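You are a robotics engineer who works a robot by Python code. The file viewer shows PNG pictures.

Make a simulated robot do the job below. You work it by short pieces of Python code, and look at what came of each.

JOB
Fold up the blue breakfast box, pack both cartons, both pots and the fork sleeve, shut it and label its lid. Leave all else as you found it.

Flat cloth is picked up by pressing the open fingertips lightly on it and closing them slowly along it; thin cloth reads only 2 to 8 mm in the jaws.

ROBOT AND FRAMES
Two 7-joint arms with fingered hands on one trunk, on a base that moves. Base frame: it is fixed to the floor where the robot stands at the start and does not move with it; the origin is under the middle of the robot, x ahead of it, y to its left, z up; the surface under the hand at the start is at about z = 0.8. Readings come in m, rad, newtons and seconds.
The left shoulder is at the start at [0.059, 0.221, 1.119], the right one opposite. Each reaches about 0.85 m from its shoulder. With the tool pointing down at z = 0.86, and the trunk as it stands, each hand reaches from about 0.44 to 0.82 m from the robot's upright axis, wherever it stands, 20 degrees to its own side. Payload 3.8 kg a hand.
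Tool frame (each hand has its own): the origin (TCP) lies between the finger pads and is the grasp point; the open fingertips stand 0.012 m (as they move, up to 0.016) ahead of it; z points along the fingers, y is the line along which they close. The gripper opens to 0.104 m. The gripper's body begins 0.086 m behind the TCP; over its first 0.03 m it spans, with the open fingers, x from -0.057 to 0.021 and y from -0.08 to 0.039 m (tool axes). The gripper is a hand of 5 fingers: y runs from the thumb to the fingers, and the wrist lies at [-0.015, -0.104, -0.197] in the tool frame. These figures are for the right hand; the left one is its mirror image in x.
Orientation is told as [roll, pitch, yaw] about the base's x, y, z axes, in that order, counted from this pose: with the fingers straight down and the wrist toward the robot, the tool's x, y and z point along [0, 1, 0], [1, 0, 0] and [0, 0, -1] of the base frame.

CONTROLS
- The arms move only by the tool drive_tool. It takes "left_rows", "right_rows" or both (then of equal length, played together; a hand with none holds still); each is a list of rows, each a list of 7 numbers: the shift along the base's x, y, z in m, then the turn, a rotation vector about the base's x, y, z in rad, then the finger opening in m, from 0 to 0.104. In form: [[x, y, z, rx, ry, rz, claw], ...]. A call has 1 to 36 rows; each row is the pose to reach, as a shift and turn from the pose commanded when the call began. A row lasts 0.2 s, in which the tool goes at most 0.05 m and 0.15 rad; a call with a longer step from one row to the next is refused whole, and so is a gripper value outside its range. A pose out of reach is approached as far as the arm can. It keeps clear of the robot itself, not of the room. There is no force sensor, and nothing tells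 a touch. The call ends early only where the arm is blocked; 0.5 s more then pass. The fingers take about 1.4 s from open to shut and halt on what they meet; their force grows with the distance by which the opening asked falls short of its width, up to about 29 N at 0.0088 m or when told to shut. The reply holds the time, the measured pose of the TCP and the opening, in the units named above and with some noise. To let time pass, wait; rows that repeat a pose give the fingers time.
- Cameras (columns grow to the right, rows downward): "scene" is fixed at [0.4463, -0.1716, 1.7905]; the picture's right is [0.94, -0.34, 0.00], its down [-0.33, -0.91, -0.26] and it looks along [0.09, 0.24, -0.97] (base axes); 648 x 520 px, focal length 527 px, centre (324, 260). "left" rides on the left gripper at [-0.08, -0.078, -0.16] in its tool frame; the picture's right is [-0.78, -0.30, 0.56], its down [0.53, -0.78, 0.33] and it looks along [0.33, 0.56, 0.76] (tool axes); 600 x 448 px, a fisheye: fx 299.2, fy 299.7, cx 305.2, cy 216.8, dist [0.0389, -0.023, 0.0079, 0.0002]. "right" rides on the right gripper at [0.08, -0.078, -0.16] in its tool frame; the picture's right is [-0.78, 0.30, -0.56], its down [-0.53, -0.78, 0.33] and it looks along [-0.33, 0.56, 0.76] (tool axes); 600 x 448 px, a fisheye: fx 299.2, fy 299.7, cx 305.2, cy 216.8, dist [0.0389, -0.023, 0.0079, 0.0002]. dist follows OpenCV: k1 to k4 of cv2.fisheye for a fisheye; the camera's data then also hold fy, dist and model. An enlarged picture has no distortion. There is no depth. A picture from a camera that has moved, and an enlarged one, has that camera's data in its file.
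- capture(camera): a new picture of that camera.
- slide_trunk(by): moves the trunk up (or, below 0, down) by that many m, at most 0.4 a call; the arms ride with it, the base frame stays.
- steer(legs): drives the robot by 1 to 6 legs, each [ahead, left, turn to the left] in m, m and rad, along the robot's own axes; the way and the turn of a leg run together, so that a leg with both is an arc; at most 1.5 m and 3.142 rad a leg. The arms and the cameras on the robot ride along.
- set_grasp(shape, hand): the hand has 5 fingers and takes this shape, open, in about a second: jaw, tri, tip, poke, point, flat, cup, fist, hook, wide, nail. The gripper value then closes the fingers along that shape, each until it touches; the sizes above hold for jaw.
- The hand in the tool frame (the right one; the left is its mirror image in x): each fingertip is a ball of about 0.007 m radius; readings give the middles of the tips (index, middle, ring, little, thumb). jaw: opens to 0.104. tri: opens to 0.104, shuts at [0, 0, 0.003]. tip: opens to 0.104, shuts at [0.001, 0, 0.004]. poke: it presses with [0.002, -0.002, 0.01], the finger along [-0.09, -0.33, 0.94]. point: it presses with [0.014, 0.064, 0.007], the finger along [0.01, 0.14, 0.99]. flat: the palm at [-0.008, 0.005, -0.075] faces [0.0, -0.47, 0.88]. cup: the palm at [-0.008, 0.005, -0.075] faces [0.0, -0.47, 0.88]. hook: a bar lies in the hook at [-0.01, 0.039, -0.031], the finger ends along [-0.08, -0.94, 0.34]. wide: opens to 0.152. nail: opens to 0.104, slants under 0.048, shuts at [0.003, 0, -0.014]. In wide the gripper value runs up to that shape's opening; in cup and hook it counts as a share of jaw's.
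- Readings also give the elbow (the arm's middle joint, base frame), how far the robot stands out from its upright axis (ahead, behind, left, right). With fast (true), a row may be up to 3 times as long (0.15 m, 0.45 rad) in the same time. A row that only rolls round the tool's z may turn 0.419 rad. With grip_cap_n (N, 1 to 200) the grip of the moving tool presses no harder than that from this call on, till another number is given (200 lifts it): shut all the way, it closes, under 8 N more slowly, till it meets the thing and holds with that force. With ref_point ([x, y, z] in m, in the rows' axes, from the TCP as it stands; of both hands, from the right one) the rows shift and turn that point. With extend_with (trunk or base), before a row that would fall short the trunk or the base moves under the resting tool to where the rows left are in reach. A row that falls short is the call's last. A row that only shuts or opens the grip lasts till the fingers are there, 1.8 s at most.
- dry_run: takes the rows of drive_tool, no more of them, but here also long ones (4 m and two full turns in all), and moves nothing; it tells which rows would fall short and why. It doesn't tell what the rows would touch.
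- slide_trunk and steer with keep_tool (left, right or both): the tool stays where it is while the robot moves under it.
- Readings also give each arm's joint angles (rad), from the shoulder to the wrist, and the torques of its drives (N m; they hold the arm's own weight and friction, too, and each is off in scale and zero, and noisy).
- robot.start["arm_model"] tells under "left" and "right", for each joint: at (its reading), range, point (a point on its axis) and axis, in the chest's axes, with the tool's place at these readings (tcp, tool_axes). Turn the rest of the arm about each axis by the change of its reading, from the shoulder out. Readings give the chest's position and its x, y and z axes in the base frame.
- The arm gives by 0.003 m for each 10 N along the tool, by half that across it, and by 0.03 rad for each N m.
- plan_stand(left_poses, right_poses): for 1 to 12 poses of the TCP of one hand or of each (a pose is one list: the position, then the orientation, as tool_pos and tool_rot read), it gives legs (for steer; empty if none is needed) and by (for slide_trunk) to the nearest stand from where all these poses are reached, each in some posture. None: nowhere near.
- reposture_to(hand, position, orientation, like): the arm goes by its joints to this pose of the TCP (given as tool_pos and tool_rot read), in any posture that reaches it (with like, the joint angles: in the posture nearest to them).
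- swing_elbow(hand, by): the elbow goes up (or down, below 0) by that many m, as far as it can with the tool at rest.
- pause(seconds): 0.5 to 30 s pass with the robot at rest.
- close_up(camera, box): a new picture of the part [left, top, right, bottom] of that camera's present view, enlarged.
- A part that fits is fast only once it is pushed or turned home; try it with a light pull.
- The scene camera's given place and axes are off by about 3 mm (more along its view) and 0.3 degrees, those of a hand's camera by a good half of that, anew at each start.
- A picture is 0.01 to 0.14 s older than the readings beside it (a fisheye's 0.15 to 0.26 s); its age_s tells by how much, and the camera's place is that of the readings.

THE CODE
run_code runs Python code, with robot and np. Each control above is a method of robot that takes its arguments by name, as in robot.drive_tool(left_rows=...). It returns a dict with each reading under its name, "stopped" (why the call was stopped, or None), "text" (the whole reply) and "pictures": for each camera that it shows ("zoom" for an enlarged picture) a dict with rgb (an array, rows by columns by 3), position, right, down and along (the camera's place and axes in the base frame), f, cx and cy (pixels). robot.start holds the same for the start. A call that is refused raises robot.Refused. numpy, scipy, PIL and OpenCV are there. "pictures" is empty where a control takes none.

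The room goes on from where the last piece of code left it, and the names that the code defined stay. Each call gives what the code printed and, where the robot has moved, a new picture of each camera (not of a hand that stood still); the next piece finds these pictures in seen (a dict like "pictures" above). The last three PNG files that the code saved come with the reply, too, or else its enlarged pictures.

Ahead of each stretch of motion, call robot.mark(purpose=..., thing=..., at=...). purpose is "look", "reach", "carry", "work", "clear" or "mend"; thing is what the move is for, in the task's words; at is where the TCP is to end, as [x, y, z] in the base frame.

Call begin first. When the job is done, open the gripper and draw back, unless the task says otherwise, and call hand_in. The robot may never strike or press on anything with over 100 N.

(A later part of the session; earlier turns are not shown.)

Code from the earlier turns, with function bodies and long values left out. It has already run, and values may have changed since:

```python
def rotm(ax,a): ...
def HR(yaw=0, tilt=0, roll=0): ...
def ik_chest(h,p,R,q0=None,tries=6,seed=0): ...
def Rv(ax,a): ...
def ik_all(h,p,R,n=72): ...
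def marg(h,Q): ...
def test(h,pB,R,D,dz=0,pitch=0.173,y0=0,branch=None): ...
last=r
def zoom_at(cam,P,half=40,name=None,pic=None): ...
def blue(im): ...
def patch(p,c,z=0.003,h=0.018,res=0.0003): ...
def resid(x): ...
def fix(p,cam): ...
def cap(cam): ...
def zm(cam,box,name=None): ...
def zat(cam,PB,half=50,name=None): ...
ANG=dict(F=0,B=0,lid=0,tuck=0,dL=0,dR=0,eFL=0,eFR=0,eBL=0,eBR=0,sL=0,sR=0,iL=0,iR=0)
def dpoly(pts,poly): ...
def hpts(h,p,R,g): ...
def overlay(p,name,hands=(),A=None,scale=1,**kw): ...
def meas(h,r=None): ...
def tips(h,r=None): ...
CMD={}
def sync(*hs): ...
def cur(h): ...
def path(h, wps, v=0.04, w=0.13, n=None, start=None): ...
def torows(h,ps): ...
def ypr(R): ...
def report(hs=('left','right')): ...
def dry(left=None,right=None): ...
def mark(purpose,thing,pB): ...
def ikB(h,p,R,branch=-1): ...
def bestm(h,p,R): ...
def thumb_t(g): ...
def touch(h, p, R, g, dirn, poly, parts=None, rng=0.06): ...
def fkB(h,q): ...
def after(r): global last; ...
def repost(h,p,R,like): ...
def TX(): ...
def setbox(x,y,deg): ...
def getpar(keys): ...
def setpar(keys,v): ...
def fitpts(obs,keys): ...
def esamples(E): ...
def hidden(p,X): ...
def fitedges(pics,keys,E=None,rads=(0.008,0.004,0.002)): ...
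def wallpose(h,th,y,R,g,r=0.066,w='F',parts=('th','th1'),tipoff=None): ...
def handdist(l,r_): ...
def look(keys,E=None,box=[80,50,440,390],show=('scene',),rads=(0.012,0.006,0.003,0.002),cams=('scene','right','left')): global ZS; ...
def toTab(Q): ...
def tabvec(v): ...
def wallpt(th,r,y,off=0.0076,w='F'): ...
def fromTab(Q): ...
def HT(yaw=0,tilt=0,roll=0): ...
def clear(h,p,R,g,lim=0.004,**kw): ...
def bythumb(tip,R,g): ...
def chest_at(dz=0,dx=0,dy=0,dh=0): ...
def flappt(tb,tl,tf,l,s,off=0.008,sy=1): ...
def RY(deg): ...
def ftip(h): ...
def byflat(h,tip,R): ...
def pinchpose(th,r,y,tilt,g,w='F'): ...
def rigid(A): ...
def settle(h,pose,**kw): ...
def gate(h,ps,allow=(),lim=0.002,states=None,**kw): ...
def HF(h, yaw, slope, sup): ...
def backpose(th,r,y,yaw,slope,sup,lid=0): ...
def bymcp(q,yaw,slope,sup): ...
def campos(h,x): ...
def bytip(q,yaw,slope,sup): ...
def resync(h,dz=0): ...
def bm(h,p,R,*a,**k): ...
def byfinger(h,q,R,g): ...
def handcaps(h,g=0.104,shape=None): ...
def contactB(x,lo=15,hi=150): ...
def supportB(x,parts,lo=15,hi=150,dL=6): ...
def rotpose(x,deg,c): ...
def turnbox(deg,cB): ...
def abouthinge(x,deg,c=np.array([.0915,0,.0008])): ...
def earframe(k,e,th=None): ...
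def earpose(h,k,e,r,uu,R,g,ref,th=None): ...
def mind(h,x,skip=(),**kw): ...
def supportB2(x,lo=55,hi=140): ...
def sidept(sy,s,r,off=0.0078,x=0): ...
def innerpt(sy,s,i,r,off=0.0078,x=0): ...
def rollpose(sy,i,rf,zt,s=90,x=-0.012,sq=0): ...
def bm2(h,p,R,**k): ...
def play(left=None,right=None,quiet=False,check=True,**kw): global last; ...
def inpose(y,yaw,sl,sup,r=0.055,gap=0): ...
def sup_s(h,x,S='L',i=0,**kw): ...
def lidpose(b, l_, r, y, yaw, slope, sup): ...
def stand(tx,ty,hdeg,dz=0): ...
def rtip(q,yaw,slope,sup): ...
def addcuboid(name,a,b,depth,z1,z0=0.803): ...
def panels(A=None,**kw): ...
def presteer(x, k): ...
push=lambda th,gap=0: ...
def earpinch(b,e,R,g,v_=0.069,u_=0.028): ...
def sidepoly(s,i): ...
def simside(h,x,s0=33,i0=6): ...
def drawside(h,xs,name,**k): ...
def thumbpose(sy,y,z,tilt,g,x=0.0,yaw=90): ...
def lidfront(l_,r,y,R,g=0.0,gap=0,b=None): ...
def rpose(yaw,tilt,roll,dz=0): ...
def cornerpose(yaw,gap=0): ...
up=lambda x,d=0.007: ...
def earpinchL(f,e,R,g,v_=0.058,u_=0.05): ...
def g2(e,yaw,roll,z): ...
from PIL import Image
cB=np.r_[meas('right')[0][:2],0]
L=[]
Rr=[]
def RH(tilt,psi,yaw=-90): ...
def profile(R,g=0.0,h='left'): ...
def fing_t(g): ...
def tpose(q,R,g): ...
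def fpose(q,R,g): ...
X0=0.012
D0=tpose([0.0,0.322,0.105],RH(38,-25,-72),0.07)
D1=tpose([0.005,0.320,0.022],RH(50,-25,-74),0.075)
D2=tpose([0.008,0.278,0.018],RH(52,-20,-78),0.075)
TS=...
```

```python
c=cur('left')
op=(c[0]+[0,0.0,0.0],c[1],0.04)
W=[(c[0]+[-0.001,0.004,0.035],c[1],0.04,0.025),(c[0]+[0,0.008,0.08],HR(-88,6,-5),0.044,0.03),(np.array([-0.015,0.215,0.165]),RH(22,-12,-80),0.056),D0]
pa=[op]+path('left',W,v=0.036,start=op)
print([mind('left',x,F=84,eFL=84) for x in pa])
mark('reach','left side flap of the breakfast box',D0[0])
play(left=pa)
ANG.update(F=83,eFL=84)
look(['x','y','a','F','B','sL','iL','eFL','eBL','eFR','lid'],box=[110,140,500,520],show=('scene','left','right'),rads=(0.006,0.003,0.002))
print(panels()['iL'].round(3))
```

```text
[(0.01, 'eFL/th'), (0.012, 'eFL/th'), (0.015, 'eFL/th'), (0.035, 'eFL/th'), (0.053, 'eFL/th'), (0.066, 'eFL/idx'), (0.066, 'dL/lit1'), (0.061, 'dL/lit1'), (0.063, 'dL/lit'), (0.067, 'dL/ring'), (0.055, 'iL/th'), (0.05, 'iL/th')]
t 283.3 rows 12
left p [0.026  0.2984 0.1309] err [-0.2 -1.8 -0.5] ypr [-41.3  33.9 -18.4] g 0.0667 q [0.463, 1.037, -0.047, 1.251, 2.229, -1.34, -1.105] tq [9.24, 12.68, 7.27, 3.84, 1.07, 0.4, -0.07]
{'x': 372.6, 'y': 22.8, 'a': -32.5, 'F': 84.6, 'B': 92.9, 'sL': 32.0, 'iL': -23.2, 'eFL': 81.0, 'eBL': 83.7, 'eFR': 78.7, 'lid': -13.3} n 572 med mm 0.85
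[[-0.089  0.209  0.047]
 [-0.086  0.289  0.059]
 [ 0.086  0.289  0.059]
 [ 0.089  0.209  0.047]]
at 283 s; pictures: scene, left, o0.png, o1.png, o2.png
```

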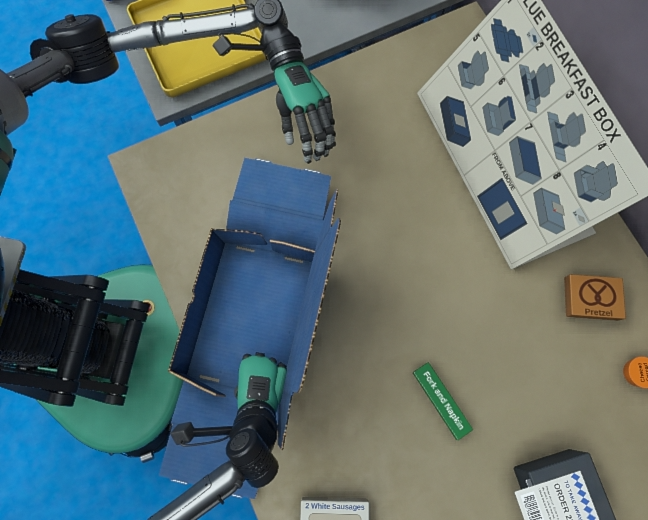

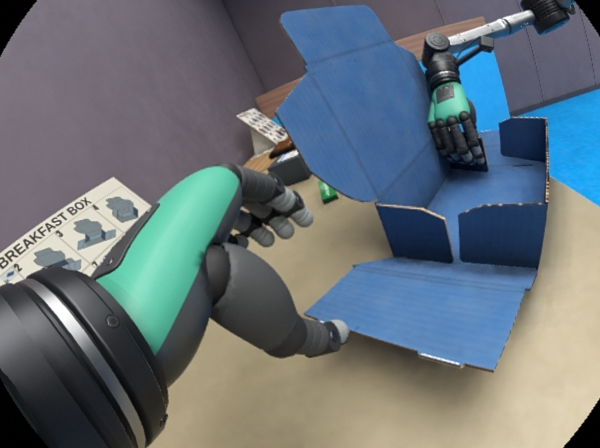

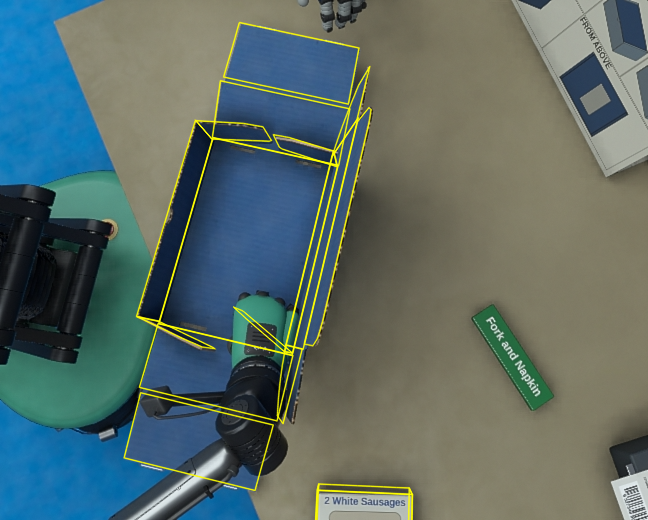

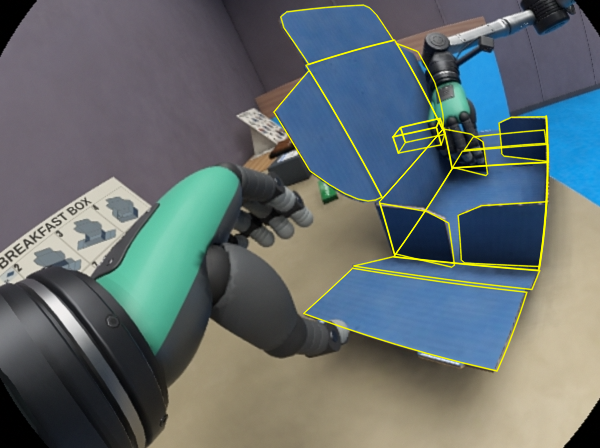

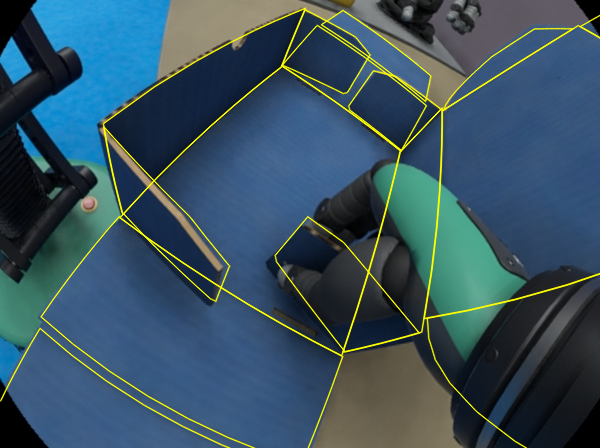

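```python
D1=tpose([0.005,0.314,0.028],RH(50,-24,-75),0.075)
D2=tpose([0.008,0.274,0.026],RH(52,-20,-78),0.075)
TP=[tpose(innerpt(1,s,i,r,x=X0),RH(t,ps_,yw),g) for s,i,r,t,ps_,yw,g in TS]
pa=path('left',[D1+(0.03,),D2+(0.022,),TP[0]+(0.022,),TP[1]+(0.022,),TP[2]+(0.02,)])
for x in pa: print((x[0]+x[1]@thumb_t(x[2])).round(3),mind('left',x),mind('left',x,skip=('iL','sL')))
mark('work','left side wall of the breakfast box',pa[-1][0])
play(left=pa)
ANG.update(sL=75,iL=8)
look(['x','y','a','F','B','sL','iL','eFL','eBL','lid'],box=[110,140,500,520],show=('scene','left','right'),rads=(0.008,0.004,0.002))
```

```text
[0.002 0.321 0.081] (0.03, 'iL/th') (0.074, 'table/th')
[0.004 0.318 0.043] (0.025, 'iL/th') (0.036, 'table/th')
[0.005 0.313 0.028] (0.017, 'iL/ring') (0.021, 'table/th')
[0.007 0.291 0.027] (0.017, 'iL/th1') (0.02, 'table/th')
[0.008 0.272 0.027] (0.003, 'iL/th1') (0.02, 'table/th')
[0.01  0.264 0.043] (-0.01, 'iL/th1') (0.036, 'table/th')
[0.011 0.259 0.069] (0.005, 'iL/th') (0.039, 'dL/ring')
[0.012 0.251 0.09 ] (0.027, 'iL/th') (0.031, 'dL/ring')
[0.012 0.236 0.104] (0.027, 'dL/lit') (0.027, 'dL/lit')
[0.012 0.217 0.114] (0.03, 'dL/lit') (0.03, 'dL/lit')
[0.012 0.198 0.122] (0.034, 'dL/lit') (0.034, 'dL/lit')
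[0.012 0.179 0.127] (0.039, 'dL/lit') (0.039, 'dL/lit')
[0.012 0.169 0.129] (0.04, 'dL/lit') (0.04, 'dL/lit')
t 286.3 rows 13
left p [0.0162 0.1435 0.1648] err [ 1.1 -1.3  0. ] ypr [-83.4  51.7  -3.4] g 0.0705 q [0.674, 0.731, -0.169, 1.276, 2.292, -1.63, -1.337] tq [12.56, 6.46, 5.93, 4.46, 1.34, 0.24, -0.14]
{'x': 373.2, 'y': 22.9, 'a': -32.7, 'F': 81.9, 'B': 93.1, 'sL': 77.3, 'iL': -1.6, 'eFL': 88.9, 'eBL': 88.1, 'lid': -13.5} n 433 med mm 0.69
at 286 s; pictures: scene, left, o0.png, o1.png, o2.png
```

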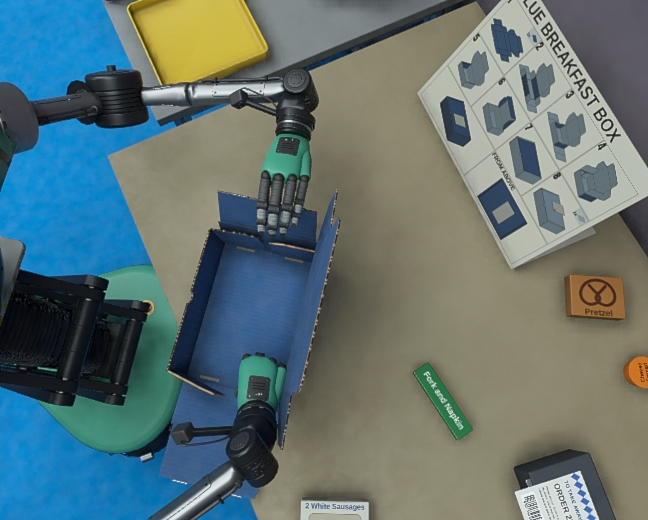

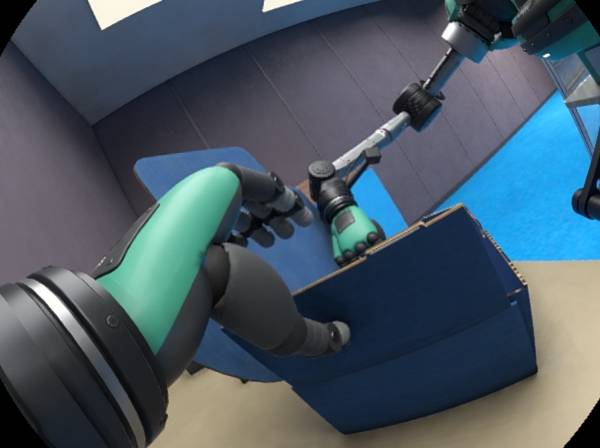

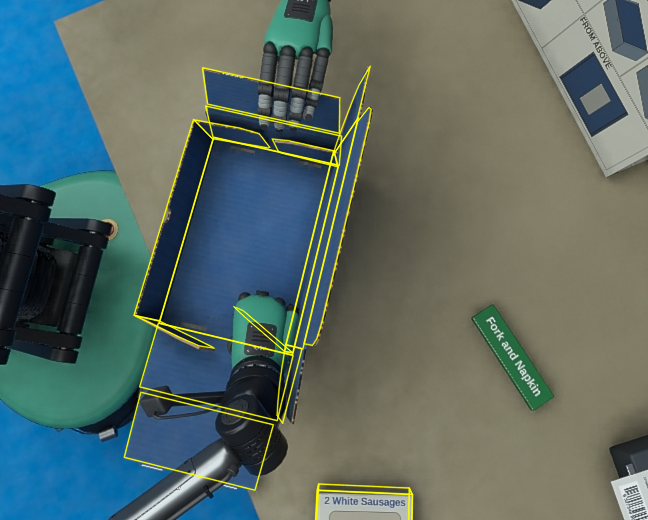

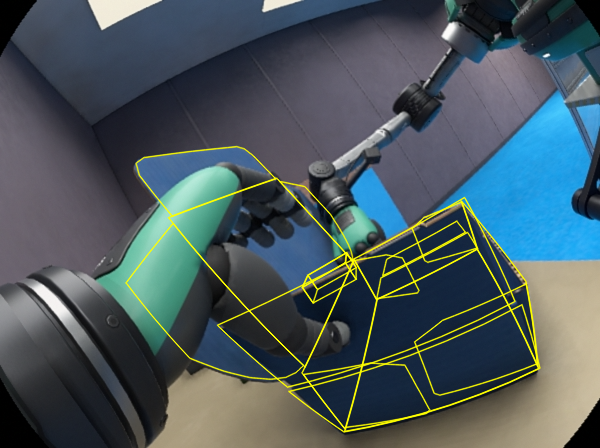

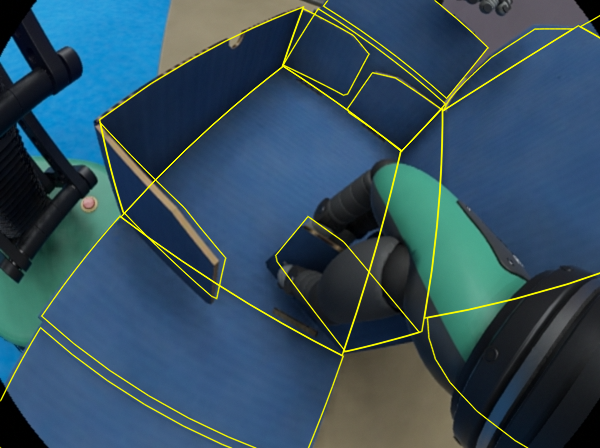

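```python
zat('scene',np.array([0.07,0.15,0.09]),35,'a.png')
zat('right',np.array([0.07,0.14,0.09]),70,'b.png')
zat('left',np.array([0.09,0.15,0.07]),70,'c.png')
```

```text
at 286 s; pictures: a.png, b.png, c.png
```

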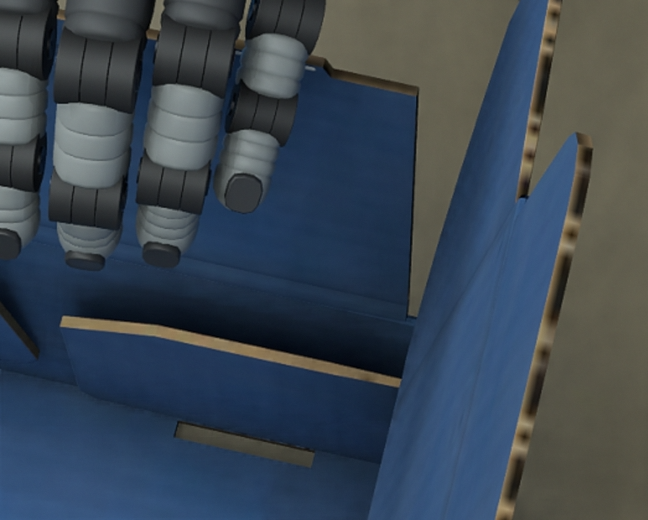

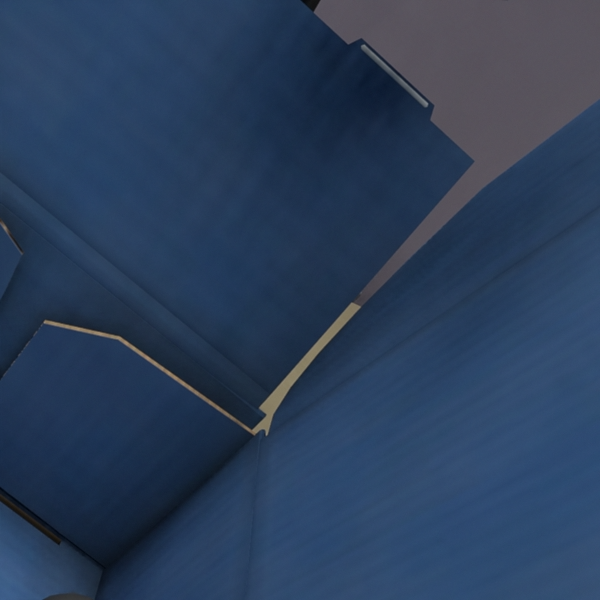

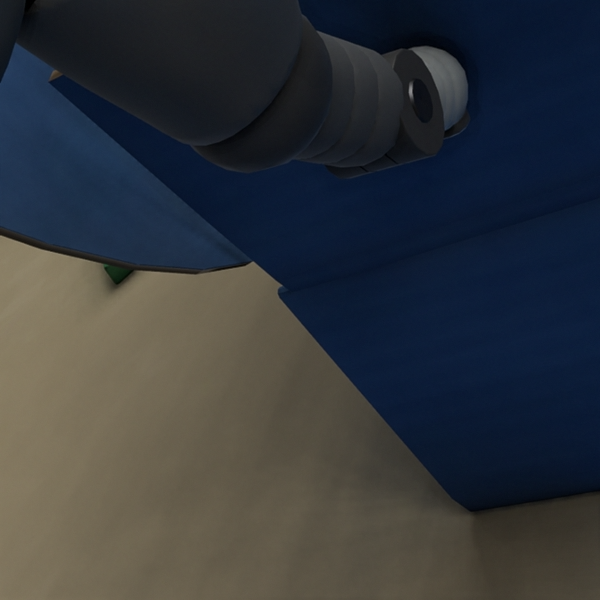

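```python
Wp=[tpose(innerpt(1,90,10,.043,x=X0),RH(52,0,-90),.068)+(0.016,),tpose(innerpt(1,90,35,.042,x=X0),RH(52,0,-90),.066)+(0.014,),tpose(innerpt(1,90,55,.041,x=X0),RH(50,0,-90),.06)+(0.014,)]
pa=path('left',Wp)
for x in pa: print((x[0]+x[1]@thumb_t(x[2])).round(3),mind('left',x,skip=('iL','sL')),handdist(x,cur('right'))[0])
mark('work','left inner wall of the breakfast box',pa[-1][0])
play(left=pa); report(['right'])
ANG.update(sL=90,iL=55,eFL=90,eBL=90)
look(['x','y','a','F','B','sL','iL','lid'],box=[110,140,500,520],show=('scene','left','right'),rads=(0.006,0.003,0.002))
```

```text
[0.011 0.16  0.131] (0.042, 'dL/lit') 0.193
[0.011 0.144 0.134] (0.044, 'dL/lit1') 0.18
[0.012 0.13  0.134] (0.044, 'dL/lit1') 0.168
[0.012 0.116 0.13 ] (0.042, 'dL/lit1') 0.155
[0.012 0.106 0.124] (0.04, 'dL/lit1') 0.142
[0.012 0.101 0.12 ] (0.039, 'lid/lit1') 0.135
t 288.1 rows 6
left p [0.0113 0.0774 0.1516] err [-0.7 -1.6  1. ] ypr [-90.   49.8  -0.2] g 0.0567 q [0.675, 0.668, -0.255, 1.384, 2.232, -1.553, -1.346] tq [10.7, 5.08, 5.32, 4.26, 0.77, 0.33, -0.23]
right p [ 0.0283 -0.1075  0.0283] err [ 2.5 -2.3  5.4] ypr [96.   2.9  9.1] g 0.0 q [1.342, 0.513, -1.361, 1.335, 1.901, -1.176, -0.932] tq [11.42, -1.38, 4.5, 1.36, 0.51, 0.12, 0.2]
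{'x': 371.5, 'y': 23.8, 'a': -32.5, 'F': 83.3, 'B': 90.9, 'sL': 92.4, 'iL': 51.1, 'lid': -10.5} n 436 med mm 1.0
at 288 s; pictures: scene, left, o0.png, o1.png, o2.png
```

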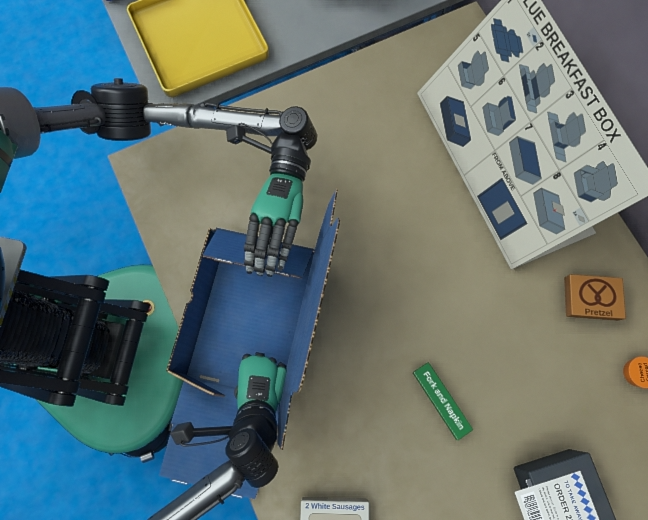

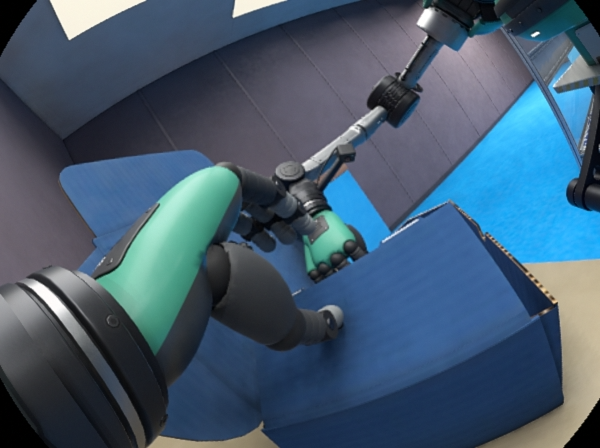

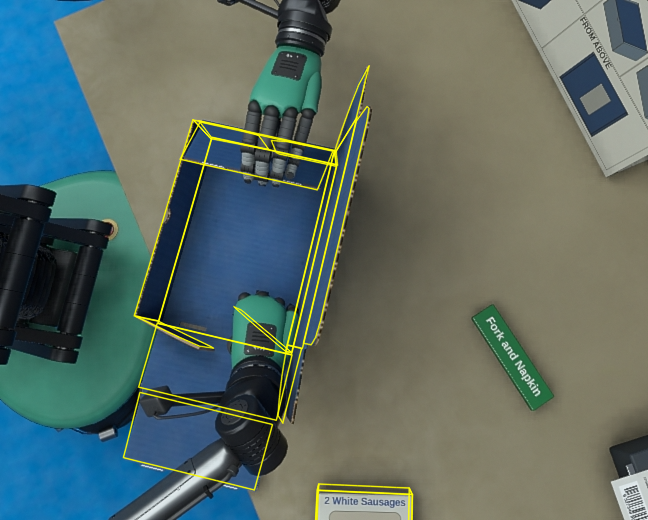

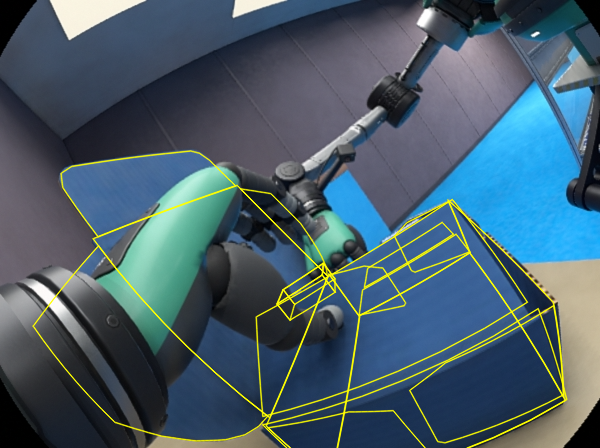

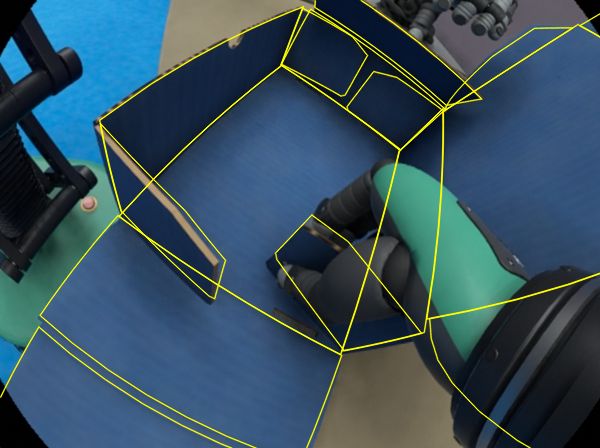

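```python
def interp_c(wps,kind,n):
    pass
Wp=[tpose(innerpt(1,90,55,.041,x=X0),RH(46,0,-90),.03),tpose(innerpt(1,90,55,.040,x=X0),RH(38,0,-90),.004),
    fpose(innerpt(1,90,56,.058,x=X0),RH(27,0,-90),.004),fpose(innerpt(1,90,58,.057,x=X0),RH(24,0,-90),.034),fpose(innerpt(1,90,62,.056,x=X0),RH(23,0,-90),.064),
    fpose(innerpt(1,90,78,.055,x=X0),RH(24,0,-90),.066)+(0.012,),rollpose(1,95,.053,.061,x=X0)+(0.012,),rollpose(1,120,.05,.054,x=X0)+(0.012,)]
pa=path('left',Wp,w=0.1)
for x in pa: print((x[0]+x[1]@thumb_t(x[2])).round(3),(x[0]+x[1]@fing_t(x[2])).round(3),ypr(x[1])[1],round(x[2],3),mind('left',x,skip=('iL','sL','eFL','eBL')),handdist(x,cur('right'))[0])
mark('work','left inner wall of the breakfast box',pa[-1][0])
play(left=pa); report(['right'])
ANG.update(sL=90,iL=120,eFL=90,eBL=90)
look(['x','y','a','F','B','sL','iL','lid'],box=[110,140,500,520],show=('scene','left','right'),rads=(0.006,0.003,0.002))
```

```text
[0.013 0.101 0.12 ] [0.013 0.056 0.17 ] 49.0 0.053 (0.039, 'dL/lit1') 0.135
[0.012 0.101 0.12 ] [0.012 0.064 0.158] 47.1 0.038 (0.039, 'dL/lit1') 0.137
[0.012 0.102 0.119] [0.012 0.073 0.146] 44.2 0.024 (0.039, 'lid/lit') 0.141
[0.012 0.103 0.118] [0.012 0.083 0.133] 39.8 0.01 (0.037, 'lid/lit') 0.147
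[0.012 0.103 0.119] [0.012 0.086 0.129] 34.7 0.004 (0.036, 'lid/lit') 0.149
[0.012 0.103 0.12 ] [0.012 0.086 0.129] 29.2 0.004 (0.036, 'lid/lit') 0.149
[0.012 0.11  0.118] [0.012 0.085 0.129] 26.1 0.013 (0.036, 'lid/lit') 0.148
[0.012 0.124 0.111] [0.012 0.086 0.127] 24.7 0.027 (0.036, 'lid/lit') 0.148
[0.012 0.138 0.104] [0.012 0.086 0.126] 23.8 0.041 (0.036, 'lid/lit') 0.148
[0.012 0.152 0.097] [0.012 0.086 0.124] 23.3 0.056 (0.036, 'lid/lit') 0.148
[0.012 0.157 0.089] [0.012 0.083 0.119] 23.3 0.065 (0.035, 'lid/lit') 0.144
[0.012 0.152 0.077] [0.012 0.077 0.109] 24.0 0.066 (0.033, 'lid/lit') 0.137
[0.012 0.144 0.067] [0.012 0.075 0.096] 24.2 0.06 (0.031, 'lid/lit') 0.133
[0.012 0.141 0.06 ] [0.012 0.076 0.085] 21.6 0.055 (0.029, 'lid/lit') 0.131
[0.012 0.14  0.056] [0.012 0.078 0.073] 16.1 0.049 (0.027, 'lid/lit') 0.129
[0.012 0.141 0.055] [0.012 0.08  0.069] 13.3 0.047 (0.027, 'lid/lit') 0.127
STOPPED stopped in row 16 (left hand): the arm was blocked; the commanded pose is now the measured one []
left p [0.0159 0.1166 0.0952] err [ 3.9  5.6 29.8] ypr [-90.   16.2   1. ] g 0.0413 q [0.785, 0.812, -0.421, 1.52, 1.833, -1.56, -1.232] tq [8.84, 5.48, 4.85, 1.98, -0.09, 0.07, -0.17]
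right p [ 0.0329 -0.1083  0.029 ] err [ 5.5 -3.1  6.1] ypr [95.4  2.8  9.2] g 0.0 q [1.347, 0.513, -1.361, 1.332, 1.897, -1.178, -0.927] tq [13.74, -0.88, 6.0, 1.73, 0.49, 0.3, 0.04]
{'x': 373.7, 'y': 25.9, 'a': -31.4, 'F': 89.8, 'B': 89.4, 'sL': 93.4, 'iL': 117.0, 'lid': -7.2} n 356 med mm 0.79
at 293 s; pictures: scene, left, o0.png, o1.png, o2.png
```

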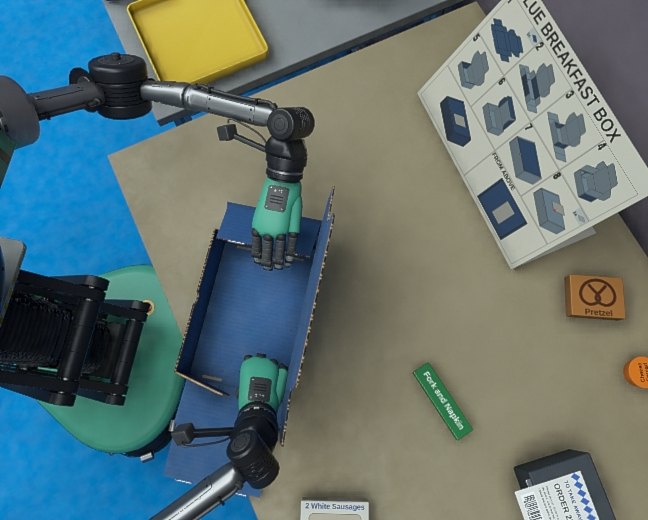

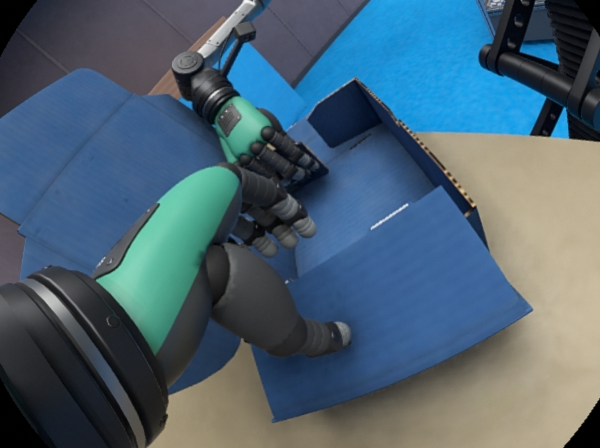

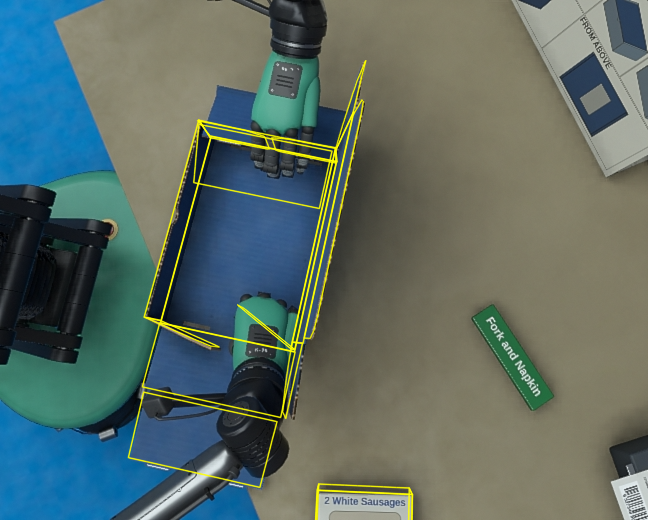

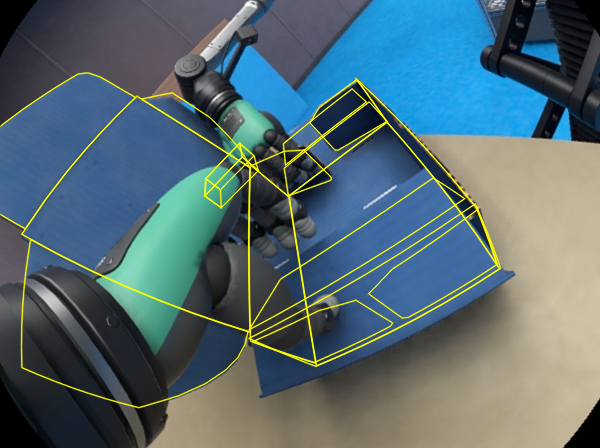

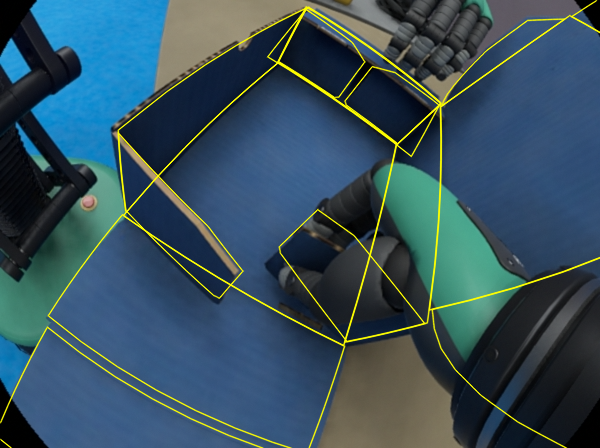

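```python
print(last['text'][:1500])
print(tips('left').round(3))
pl=cap('left'); pr=cap('right')
Image.fromarray(pl['rgb']).save('l.png')
zr=zm('right',[250,0,490,180],'b.png')
zs=zm('scene',[190,170,350,298],'a.png')
```

```text
t: 291.8
left_tool_pos: [0.4475, 0.1137, 0.899]
left_tool_rot: [0.018, -0.283, -2.138]
left_finger_gap: 0.0413
left_shape: jaw
left_fingertips: [[-0.0059, 0.0289, 0.0034], [0.0108, 0.0311, 0.0041], [0.0274, 0.032, 0.0003], [0.0416, 0.0341, -0.0117], [-0.0008, -0.0165, -0.0004]]
left_joint angles: [0.785, 0.812, -0.421, 1.52, 1.833, -1.56, -1.232]
left_joint torques: [8.84, 5.48, 4.85, 1.98, -0.09, 0.07, -0.17]
left_elbow: [0.2959, 0.4453, 0.9864]
right_tool_pos: [0.3412, -0.0852, 0.8328]
right_tool_rot: [0.16, -0.049, 1.099]
right_finger_gap: 0.0
right_shape: jaw
right_fingertips: [[0.0064, 0.0081, 0.0043], [-0.0091, 0.0029, 0.002], [-0.0267, -0.0019, -0.002], [-0.0422, 0.0074, -0.0126], [0.0032, -0.0048, 0.002]]
right_joint angles: [1.347, 0.513, -1.361, 1.332, 1.897, -1.178, -0.927]
right_joint torques: [13.74, -0.88, 6.0, 1.73, 0.49, 0.3, 0.04]
right_elbow: [0.0109, -0.2664, 1.0464]
left joints allow a turn about the tool's z of: [1.92, -3.84]
trunk travel left (down, up): [-0.219, 0.237]
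robot x, y, heading: [-0.0859, 0.1776, -0.521]
stands out: [0.61, 0.386, 0.499, 0.414]
chest position: [-0.077, 0.1702, 1.1461]
chest axes: [[0.8578, -0.492, -0.1484], [0.4976, 0.8674, 0.0005], [0.1285, -0.0743, 0.9889]]
stopped in row 16 (left hand): the arm was blocked; the commanded pose is now the measured one
[[0.011 0.085 0.1  ]
 [0.027 0.082 0.1  ]
 [0.044 0.082 0.104]
 [0.058 0.083 0.117]
 [0.017 0.129 0.091]]
at 294 s; pictures: l.png, b.png, a.png
```

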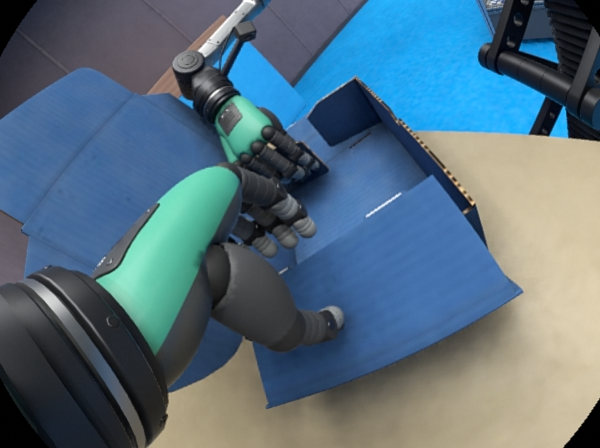

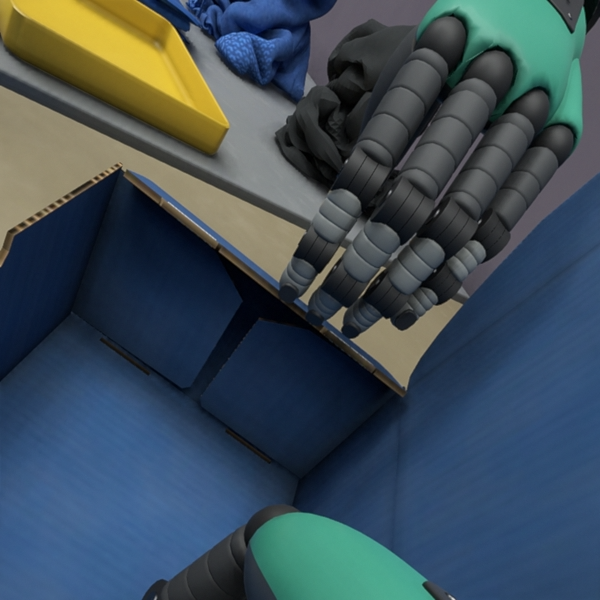

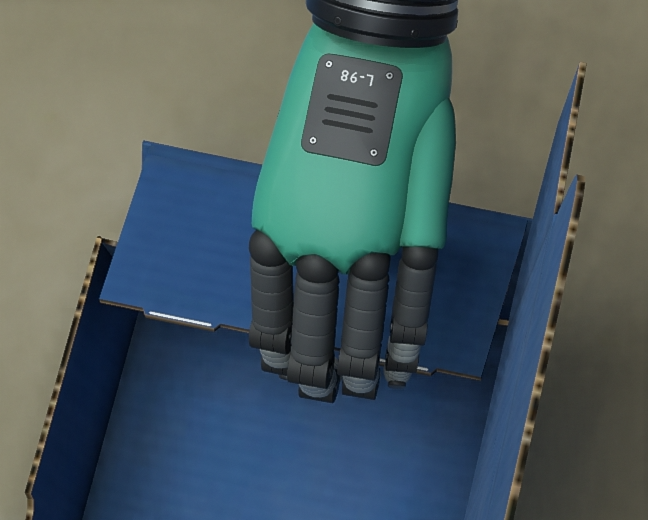

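```python
ims=[]
for k in range(4):
    p=cap('left'); ims.append(p['rgb'][140:430,220:560])
Image.fromarray(np.vstack([np.hstack(ims[:2]),np.hstack(ims[2:])])).save('a.png')
r=robot.capture(camera='scene'); print({k:r[k] for k in r if k not in('pictures','text')})
```

```text
{'stopped': None, 'taken': ''}
at 294 s; pictures: a.png
```

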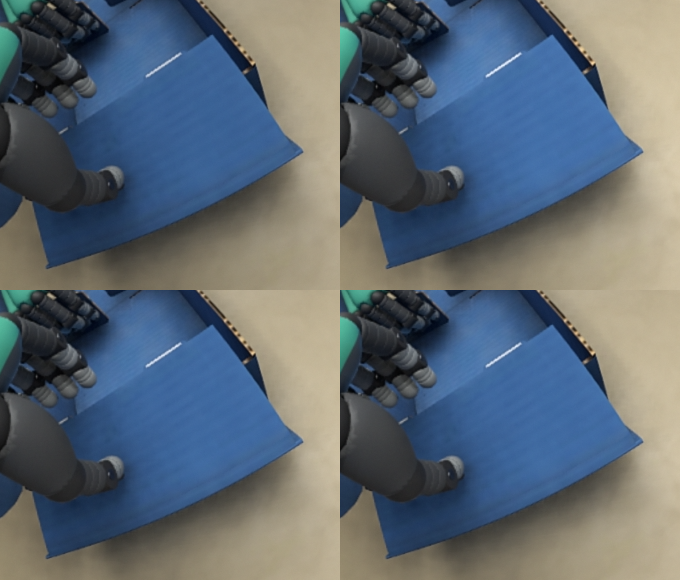

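```python
pl=cap('left')
obs=[(zs,143,141,('sL',1)),(zs,100,301,('iL',1)),(zs,481,378,('iL',2)),(pl,522,292,('sL',1)),(pl,267,408,('sL',2)),(pl,432,175,('iL',1))]
ANG.update(sL=60,iL=110)
fitpts(obs,['sL','iL'])
look(['x','y','a','F','B','sL','iL','lid'],box=[110,140,500,520],show=('scene','left','right'),rads=(0.004,0.002))
print(panels()['iL'].round(3), panels()['sL'].round(3)); report(); print(tips('left').round(3))
zat('right',np.array([0.03,-0.1,0.03]),90,'a.png')
```

```text
{'sL': np.float64(53.3), 'iL': np.float64(118.8)} res mm [6.8 5.3 5.1 6.1 2.5 7. ]
{'x': 376.6, 'y': 23.6, 'a': -31.8, 'F': 87.5, 'B': 91.5, 'sL': 56.0, 'iL': 114.5, 'lid': -8.9} n 422 med mm 0.86
[[-0.089  0.177  0.076]
 [-0.086  0.098  0.089]
 [ 0.086  0.098  0.089]
 [ 0.089  0.177  0.076]] [[-0.092  0.133  0.001]
 [-0.092  0.18   0.07 ]
 [ 0.092  0.18   0.07 ]
 [ 0.092  0.133  0.001]]
left p [0.0128 0.1139 0.0952] err [0. 0. 0.] ypr [-90.7  16.2   1. ] g 0.0413 q [0.785, 0.812, -0.421, 1.52, 1.833, -1.56, -1.232] tq [8.84, 5.48, 4.85, 1.98, -0.09, 0.07, -0.17]
right p [ 0.0272 -0.1112  0.029 ] err [ 5.4 -3.2  6.1] ypr [94.7  2.8  9.2] g 0.0 q [1.347, 0.513, -1.361, 1.332, 1.897, -1.178, -0.927] tq [13.74, -0.88, 6.0, 1.73, 0.49, 0.3, 0.04]
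[[0.007 0.085 0.1  ]
 [0.023 0.083 0.1  ]
 [0.04  0.083 0.104]
 [0.054 0.084 0.117]
 [0.012 0.13  0.091]]
at 294 s; pictures: o1.png, o2.png, a.png
```

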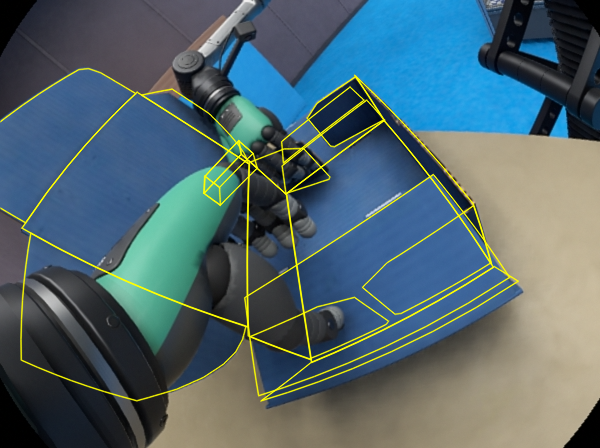

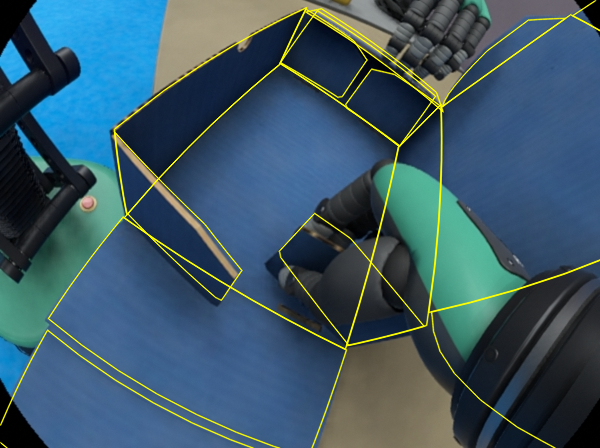

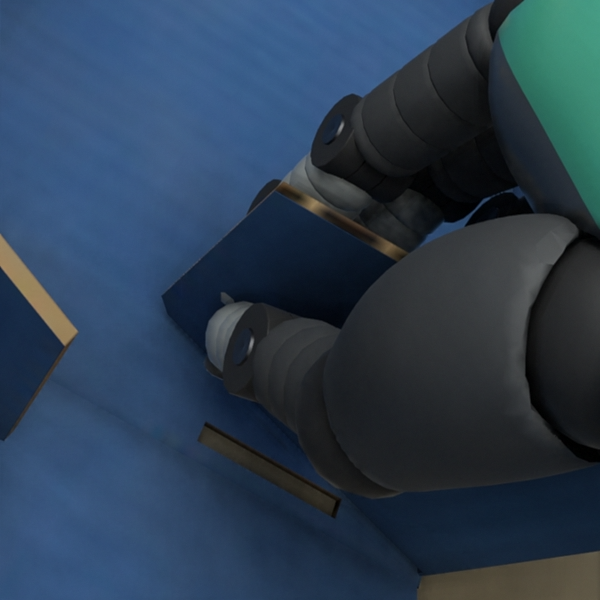

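```python
ANG.update(sL=54.5,iL=116)
CMD['left'][2]=0.044
Wp=[tpose([X0,0.131,0.0925],RH(19,0,-90),.028),tpose([X0,0.131,0.092],RH(17,0,-90),.012),tpose([X0,0.131,0.0915],RH(10,0,-90),.002),
    fpose([X0,0.114,0.0935],RH(1,0,-90),.004),fpose([X0,0.112,0.0945],RH(0,0,-90),.035),fpose([X0,0.110,0.096],RH(4,0,-90),.066),fpose([X0,0.109,0.097],RH(10,0,-90),.082)]
pa=path('left',Wp,w=0.08,n=17)
for x in pa: print((x[0]+x[1]@thumb_t(x[2])).round(3),(x[0]+x[1]@fing_t(x[2])).round(3),ypr(x[1])[1],round(x[2],3),clear('left',*x,lim=0.003),mind('left',x,skip=('iL','sL','eFL','eBL')))
mark('mend','left inner wall of the breakfast box',pa[-1][0])
play(left=pa); report(['right']); print(tips('left').round(3))
look(['x','y','a','F','B','sL','iL','lid'],box=[110,140,500,520],show=('scene','left','right'),rads=(0.006,0.003,0.002))
```

```text
[0.013 0.137 0.088] [0.012 0.086 0.103] 17.1 0.039 ['iL/th -2'] (0.03, 'lid/lit')
[0.012 0.131 0.092] [0.012 0.09  0.106] 18.9 0.028 ['iL/th 1'] (0.03, 'lid/lit')
[0.012 0.131 0.092] [0.012 0.099 0.102] 17.8 0.018 ['iL/th 1'] (0.03, 'lid/lit')
[0.012 0.131 0.092] [0.012 0.107 0.098] 15.7 0.01 ['iL/th 1'] (0.029, 'lid/lit1')
[0.012 0.132 0.091] [0.012 0.111 0.095] 12.5 0.006 ['iL/th 0'] (0.029, 'lid/lit1')
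[0.012 0.131 0.092] [0.012 0.114 0.093] 9.3 0.002 ['iL/idx -1'] (0.028, 'lid/lit1')
[0.012 0.132 0.092] [0.012 0.114 0.093] 6.2 0.003 ['iL/idx -1'] (0.028, 'lid/lit1')
[0.012 0.133 0.094] [0.012 0.114 0.093] 3.0 0.004 ['iL/idx -1'] (0.028, 'lid/lit1')
[0.012 0.135 0.094] [0.012 0.113 0.094] 0.9 0.008 ['iL/idx -1'] (0.028, 'lid/lit1')
[0.012 0.145 0.095] [0.012 0.111 0.094] 0.5 0.018 ['iL/idx -0'] (0.028, 'lid/lit1')
[0.012 0.156 0.095] [0.012 0.112 0.094] 0.2 0.029 ['iL/idx -0'] (0.028, 'lid/lit1')
[0.012 0.166 0.095] [0.012 0.112 0.095] 0.5 0.039 ['iL/idx 0'] (0.029, 'lid/lit1')
[0.012 0.176 0.094] [0.012 0.111 0.095] 1.8 0.049 ['iL/idx 1'] (0.029, 'lid/lit1')
[0.012 0.185 0.093] [0.012 0.111 0.096] 3.2 0.06 ['iL/idx 1'] (0.03, 'dL/lit1')
[0.012 0.194 0.09 ] [0.012 0.11  0.097] 5.2 0.069 ['iL/idx 2'] (0.03, 'dL/lit1')
[0.012 0.201 0.084] [0.012 0.109 0.097] 8.4 0.078 ['iL/idx 2'] (0.03, 'dL/lit1')
[0.012 0.205 0.081] [0.012 0.109 0.097] 10.0 0.082 ['iL/idx 2'] (0.03, 'lid/lit')
t 297.8 rows 17
left p [0.012  0.1594 0.0909] err [ 0.   2.4 -1.7] ypr [-89.8  10.6   0. ] g 0.0836 q [0.815, 0.859, -0.429, 1.473, 1.791, -1.625, -1.258] tq [12.63, 5.7, 6.28, 3.2, 0.73, 0.24, -0.08]
right p [ 0.0268 -0.1098  0.0285] err [ 5.  -1.8  5.6] ypr [94.7  2.8  9.3] g 0.0 q [1.346, 0.513, -1.36, 1.328, 1.899, -1.178, -0.929] tq [13.55, -0.63, 5.93, 2.09, 0.47, 0.35, 0.1]
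[[0.007 0.111 0.096]
 [0.023 0.108 0.098]
 [0.041 0.112 0.099]
 [0.054 0.115 0.115]
 [0.012 0.206 0.079]]
{'x': 375.9, 'y': 24.4, 'a': -31.7, 'F': 85.8, 'B': 92.3, 'sL': 67.9, 'iL': 108.0, 'lid': -10.1} n 408 med mm 0.78
at 298 s; pictures: scene, left, o0.png, o1.png, o2.png
```

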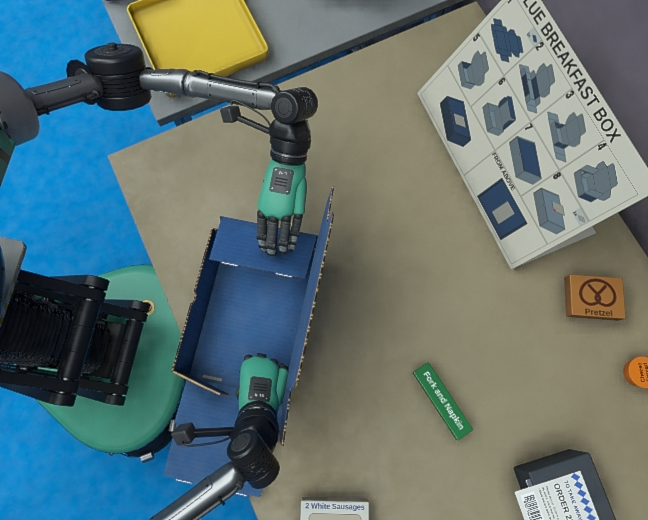

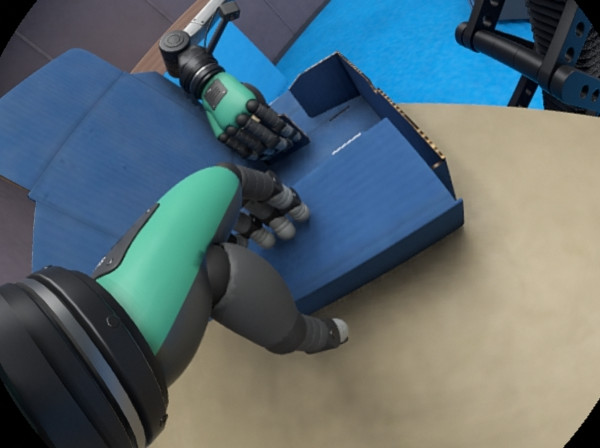

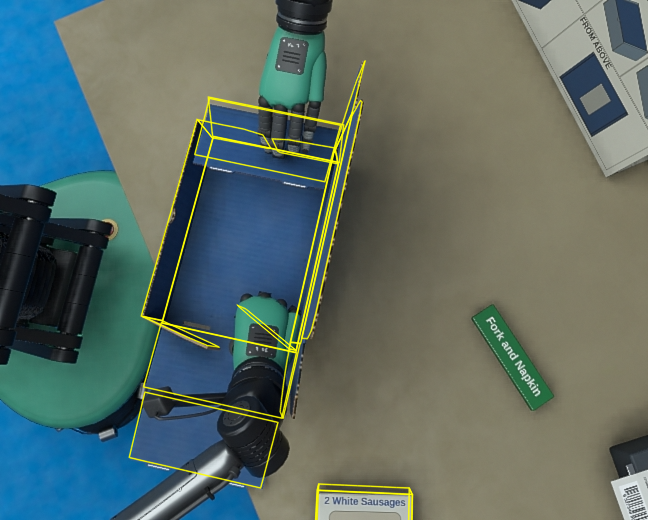

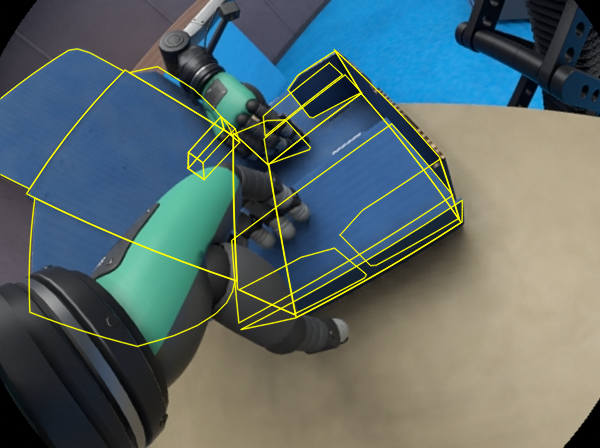

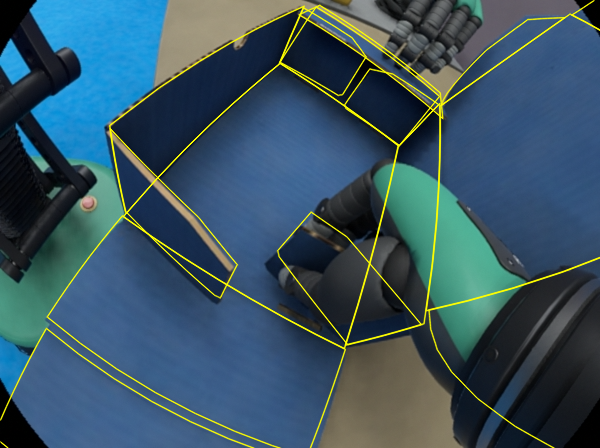

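```python
ANG.update(sL=73,iL=102)
look(['sL','iL'],box=[110,140,500,520],show=(),rads=(0.003,0.002))
s0,i0=ANG['sL'],ANG['iL']
Wp=[fpose([X0,0.110,0.097],RH(26,0,-90),.072),rollpose(1,i0-2,.046,.063,s=s0,x=X0),rollpose(1,96,.046,.063,s=82,x=X0)+(0.01,),rollpose(1,98,.046,.062,s=90,x=X0)+(0.01,)]
pa=path('left',Wp,w=0.09,n=10)
for x in pa: print((x[0]+x[1]@thumb_t(x[2])).round(3),(x[0]+x[1]@fing_t(x[2])).round(3),ypr(x[1])[1],round(x[2],3),clear('left',*x,lim=0.003),mind('left',x,skip=('iL','sL','eFL','eBL')))
mark('work','left inner wall of the breakfast box',pa[-1][0])
play(left=pa); report(['right']); print(tips('left').round(3))
ANG.update(sL=90,iL=98)
look(['x','y','a','F','B','sL','iL','lid'],box=[110,140,500,520],show=('scene','left'),rads=(0.006,0.003,0.002))
zm('right',[250,0,490,180],'b.png')
```

```text
{'sL': 75.7, 'iL': 99.7} n 432 med mm 0.86
[0.013 0.203 0.077] [0.013 0.109 0.096] 12.3 0.081 ['iL/mid -2'] (0.028, 'lid/lit')
[0.012 0.199 0.069] [0.012 0.11  0.095] 17.0 0.078 ['iL/mid -3'] (0.028, 'lid/lit')
[0.012 0.194 0.063] [0.012 0.11  0.095] 21.6 0.075 ['iL/idx -3'] (0.028, 'lid/lit')
[0.012 0.188 0.06 ] [0.012 0.11  0.097] 26.2 0.072 ['iL/idx -2'] (0.029, 'dL/lit')
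[0.012 0.177 0.059] [0.012 0.11  0.098] 30.9 0.063 ['iL/idx -0'] (0.029, 'dL/lit')
[0.012 0.164 0.06 ] [0.012 0.107 0.099] 35.5 0.054 ['iL/idx 0'] (0.029, 'dL/lit1')
[0.012 0.154 0.061] [0.012 0.101 0.098] 36.0 0.05 ['sL/th -4', 'iL/idx -1'] (0.028, 'lid/lit')
[0.012 0.148 0.063] [0.012 0.092 0.096] 31.4 0.05 ['sL/th -8', 'iL/idx -4'] (0.028, 'dL/lit1')
[0.012 0.143 0.064] [0.012 0.085 0.092] 26.7 0.05 ['sL/th1 -9', 'iL/idx -9'] (0.027, 'lid/lit1')
[0.012 0.141 0.063] [0.012 0.082 0.089] 24.4 0.05 ['eBL/th 2', 'sL/th1 -11', 'iL/ring -8'] (0.027, 'dL/lit1')
t 300.4 rows 10
left p [0.0104 0.1151 0.0788] err [-1.6  2.8 -0.8] ypr [-89.6  24.9  -0.5] g 0.0408 q [0.714, 0.785, -0.379, 1.431, 1.939, -1.546, -1.333] tq [10.56, 4.8, 5.19, 4.56, 0.85, 0.6, -0.12]
right p [ 0.0284 -0.1103  0.0285] err [ 5.6 -2.   5.6] ypr [94.5  2.9  9.1] g 0.0 q [1.344, 0.513, -1.36, 1.326, 1.899, -1.178, -0.93] tq [13.18, -1.63, 5.41, 2.63, 0.72, 0.09, 0.2]
[[0.005 0.09  0.086]
 [0.022 0.089 0.087]
 [0.038 0.095 0.088]
 [0.052 0.097 0.1  ]
 [0.009 0.138 0.066]]
{'x': 376.0, 'y': 23.8, 'a': -31.0, 'F': 86.2, 'B': 92.8, 'sL': 93.9, 'iL': 93.8, 'lid': -9.9} n 434 med mm 0.77
at 300 s; pictures: scene, left, o0.png, o1.png, b.png
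```

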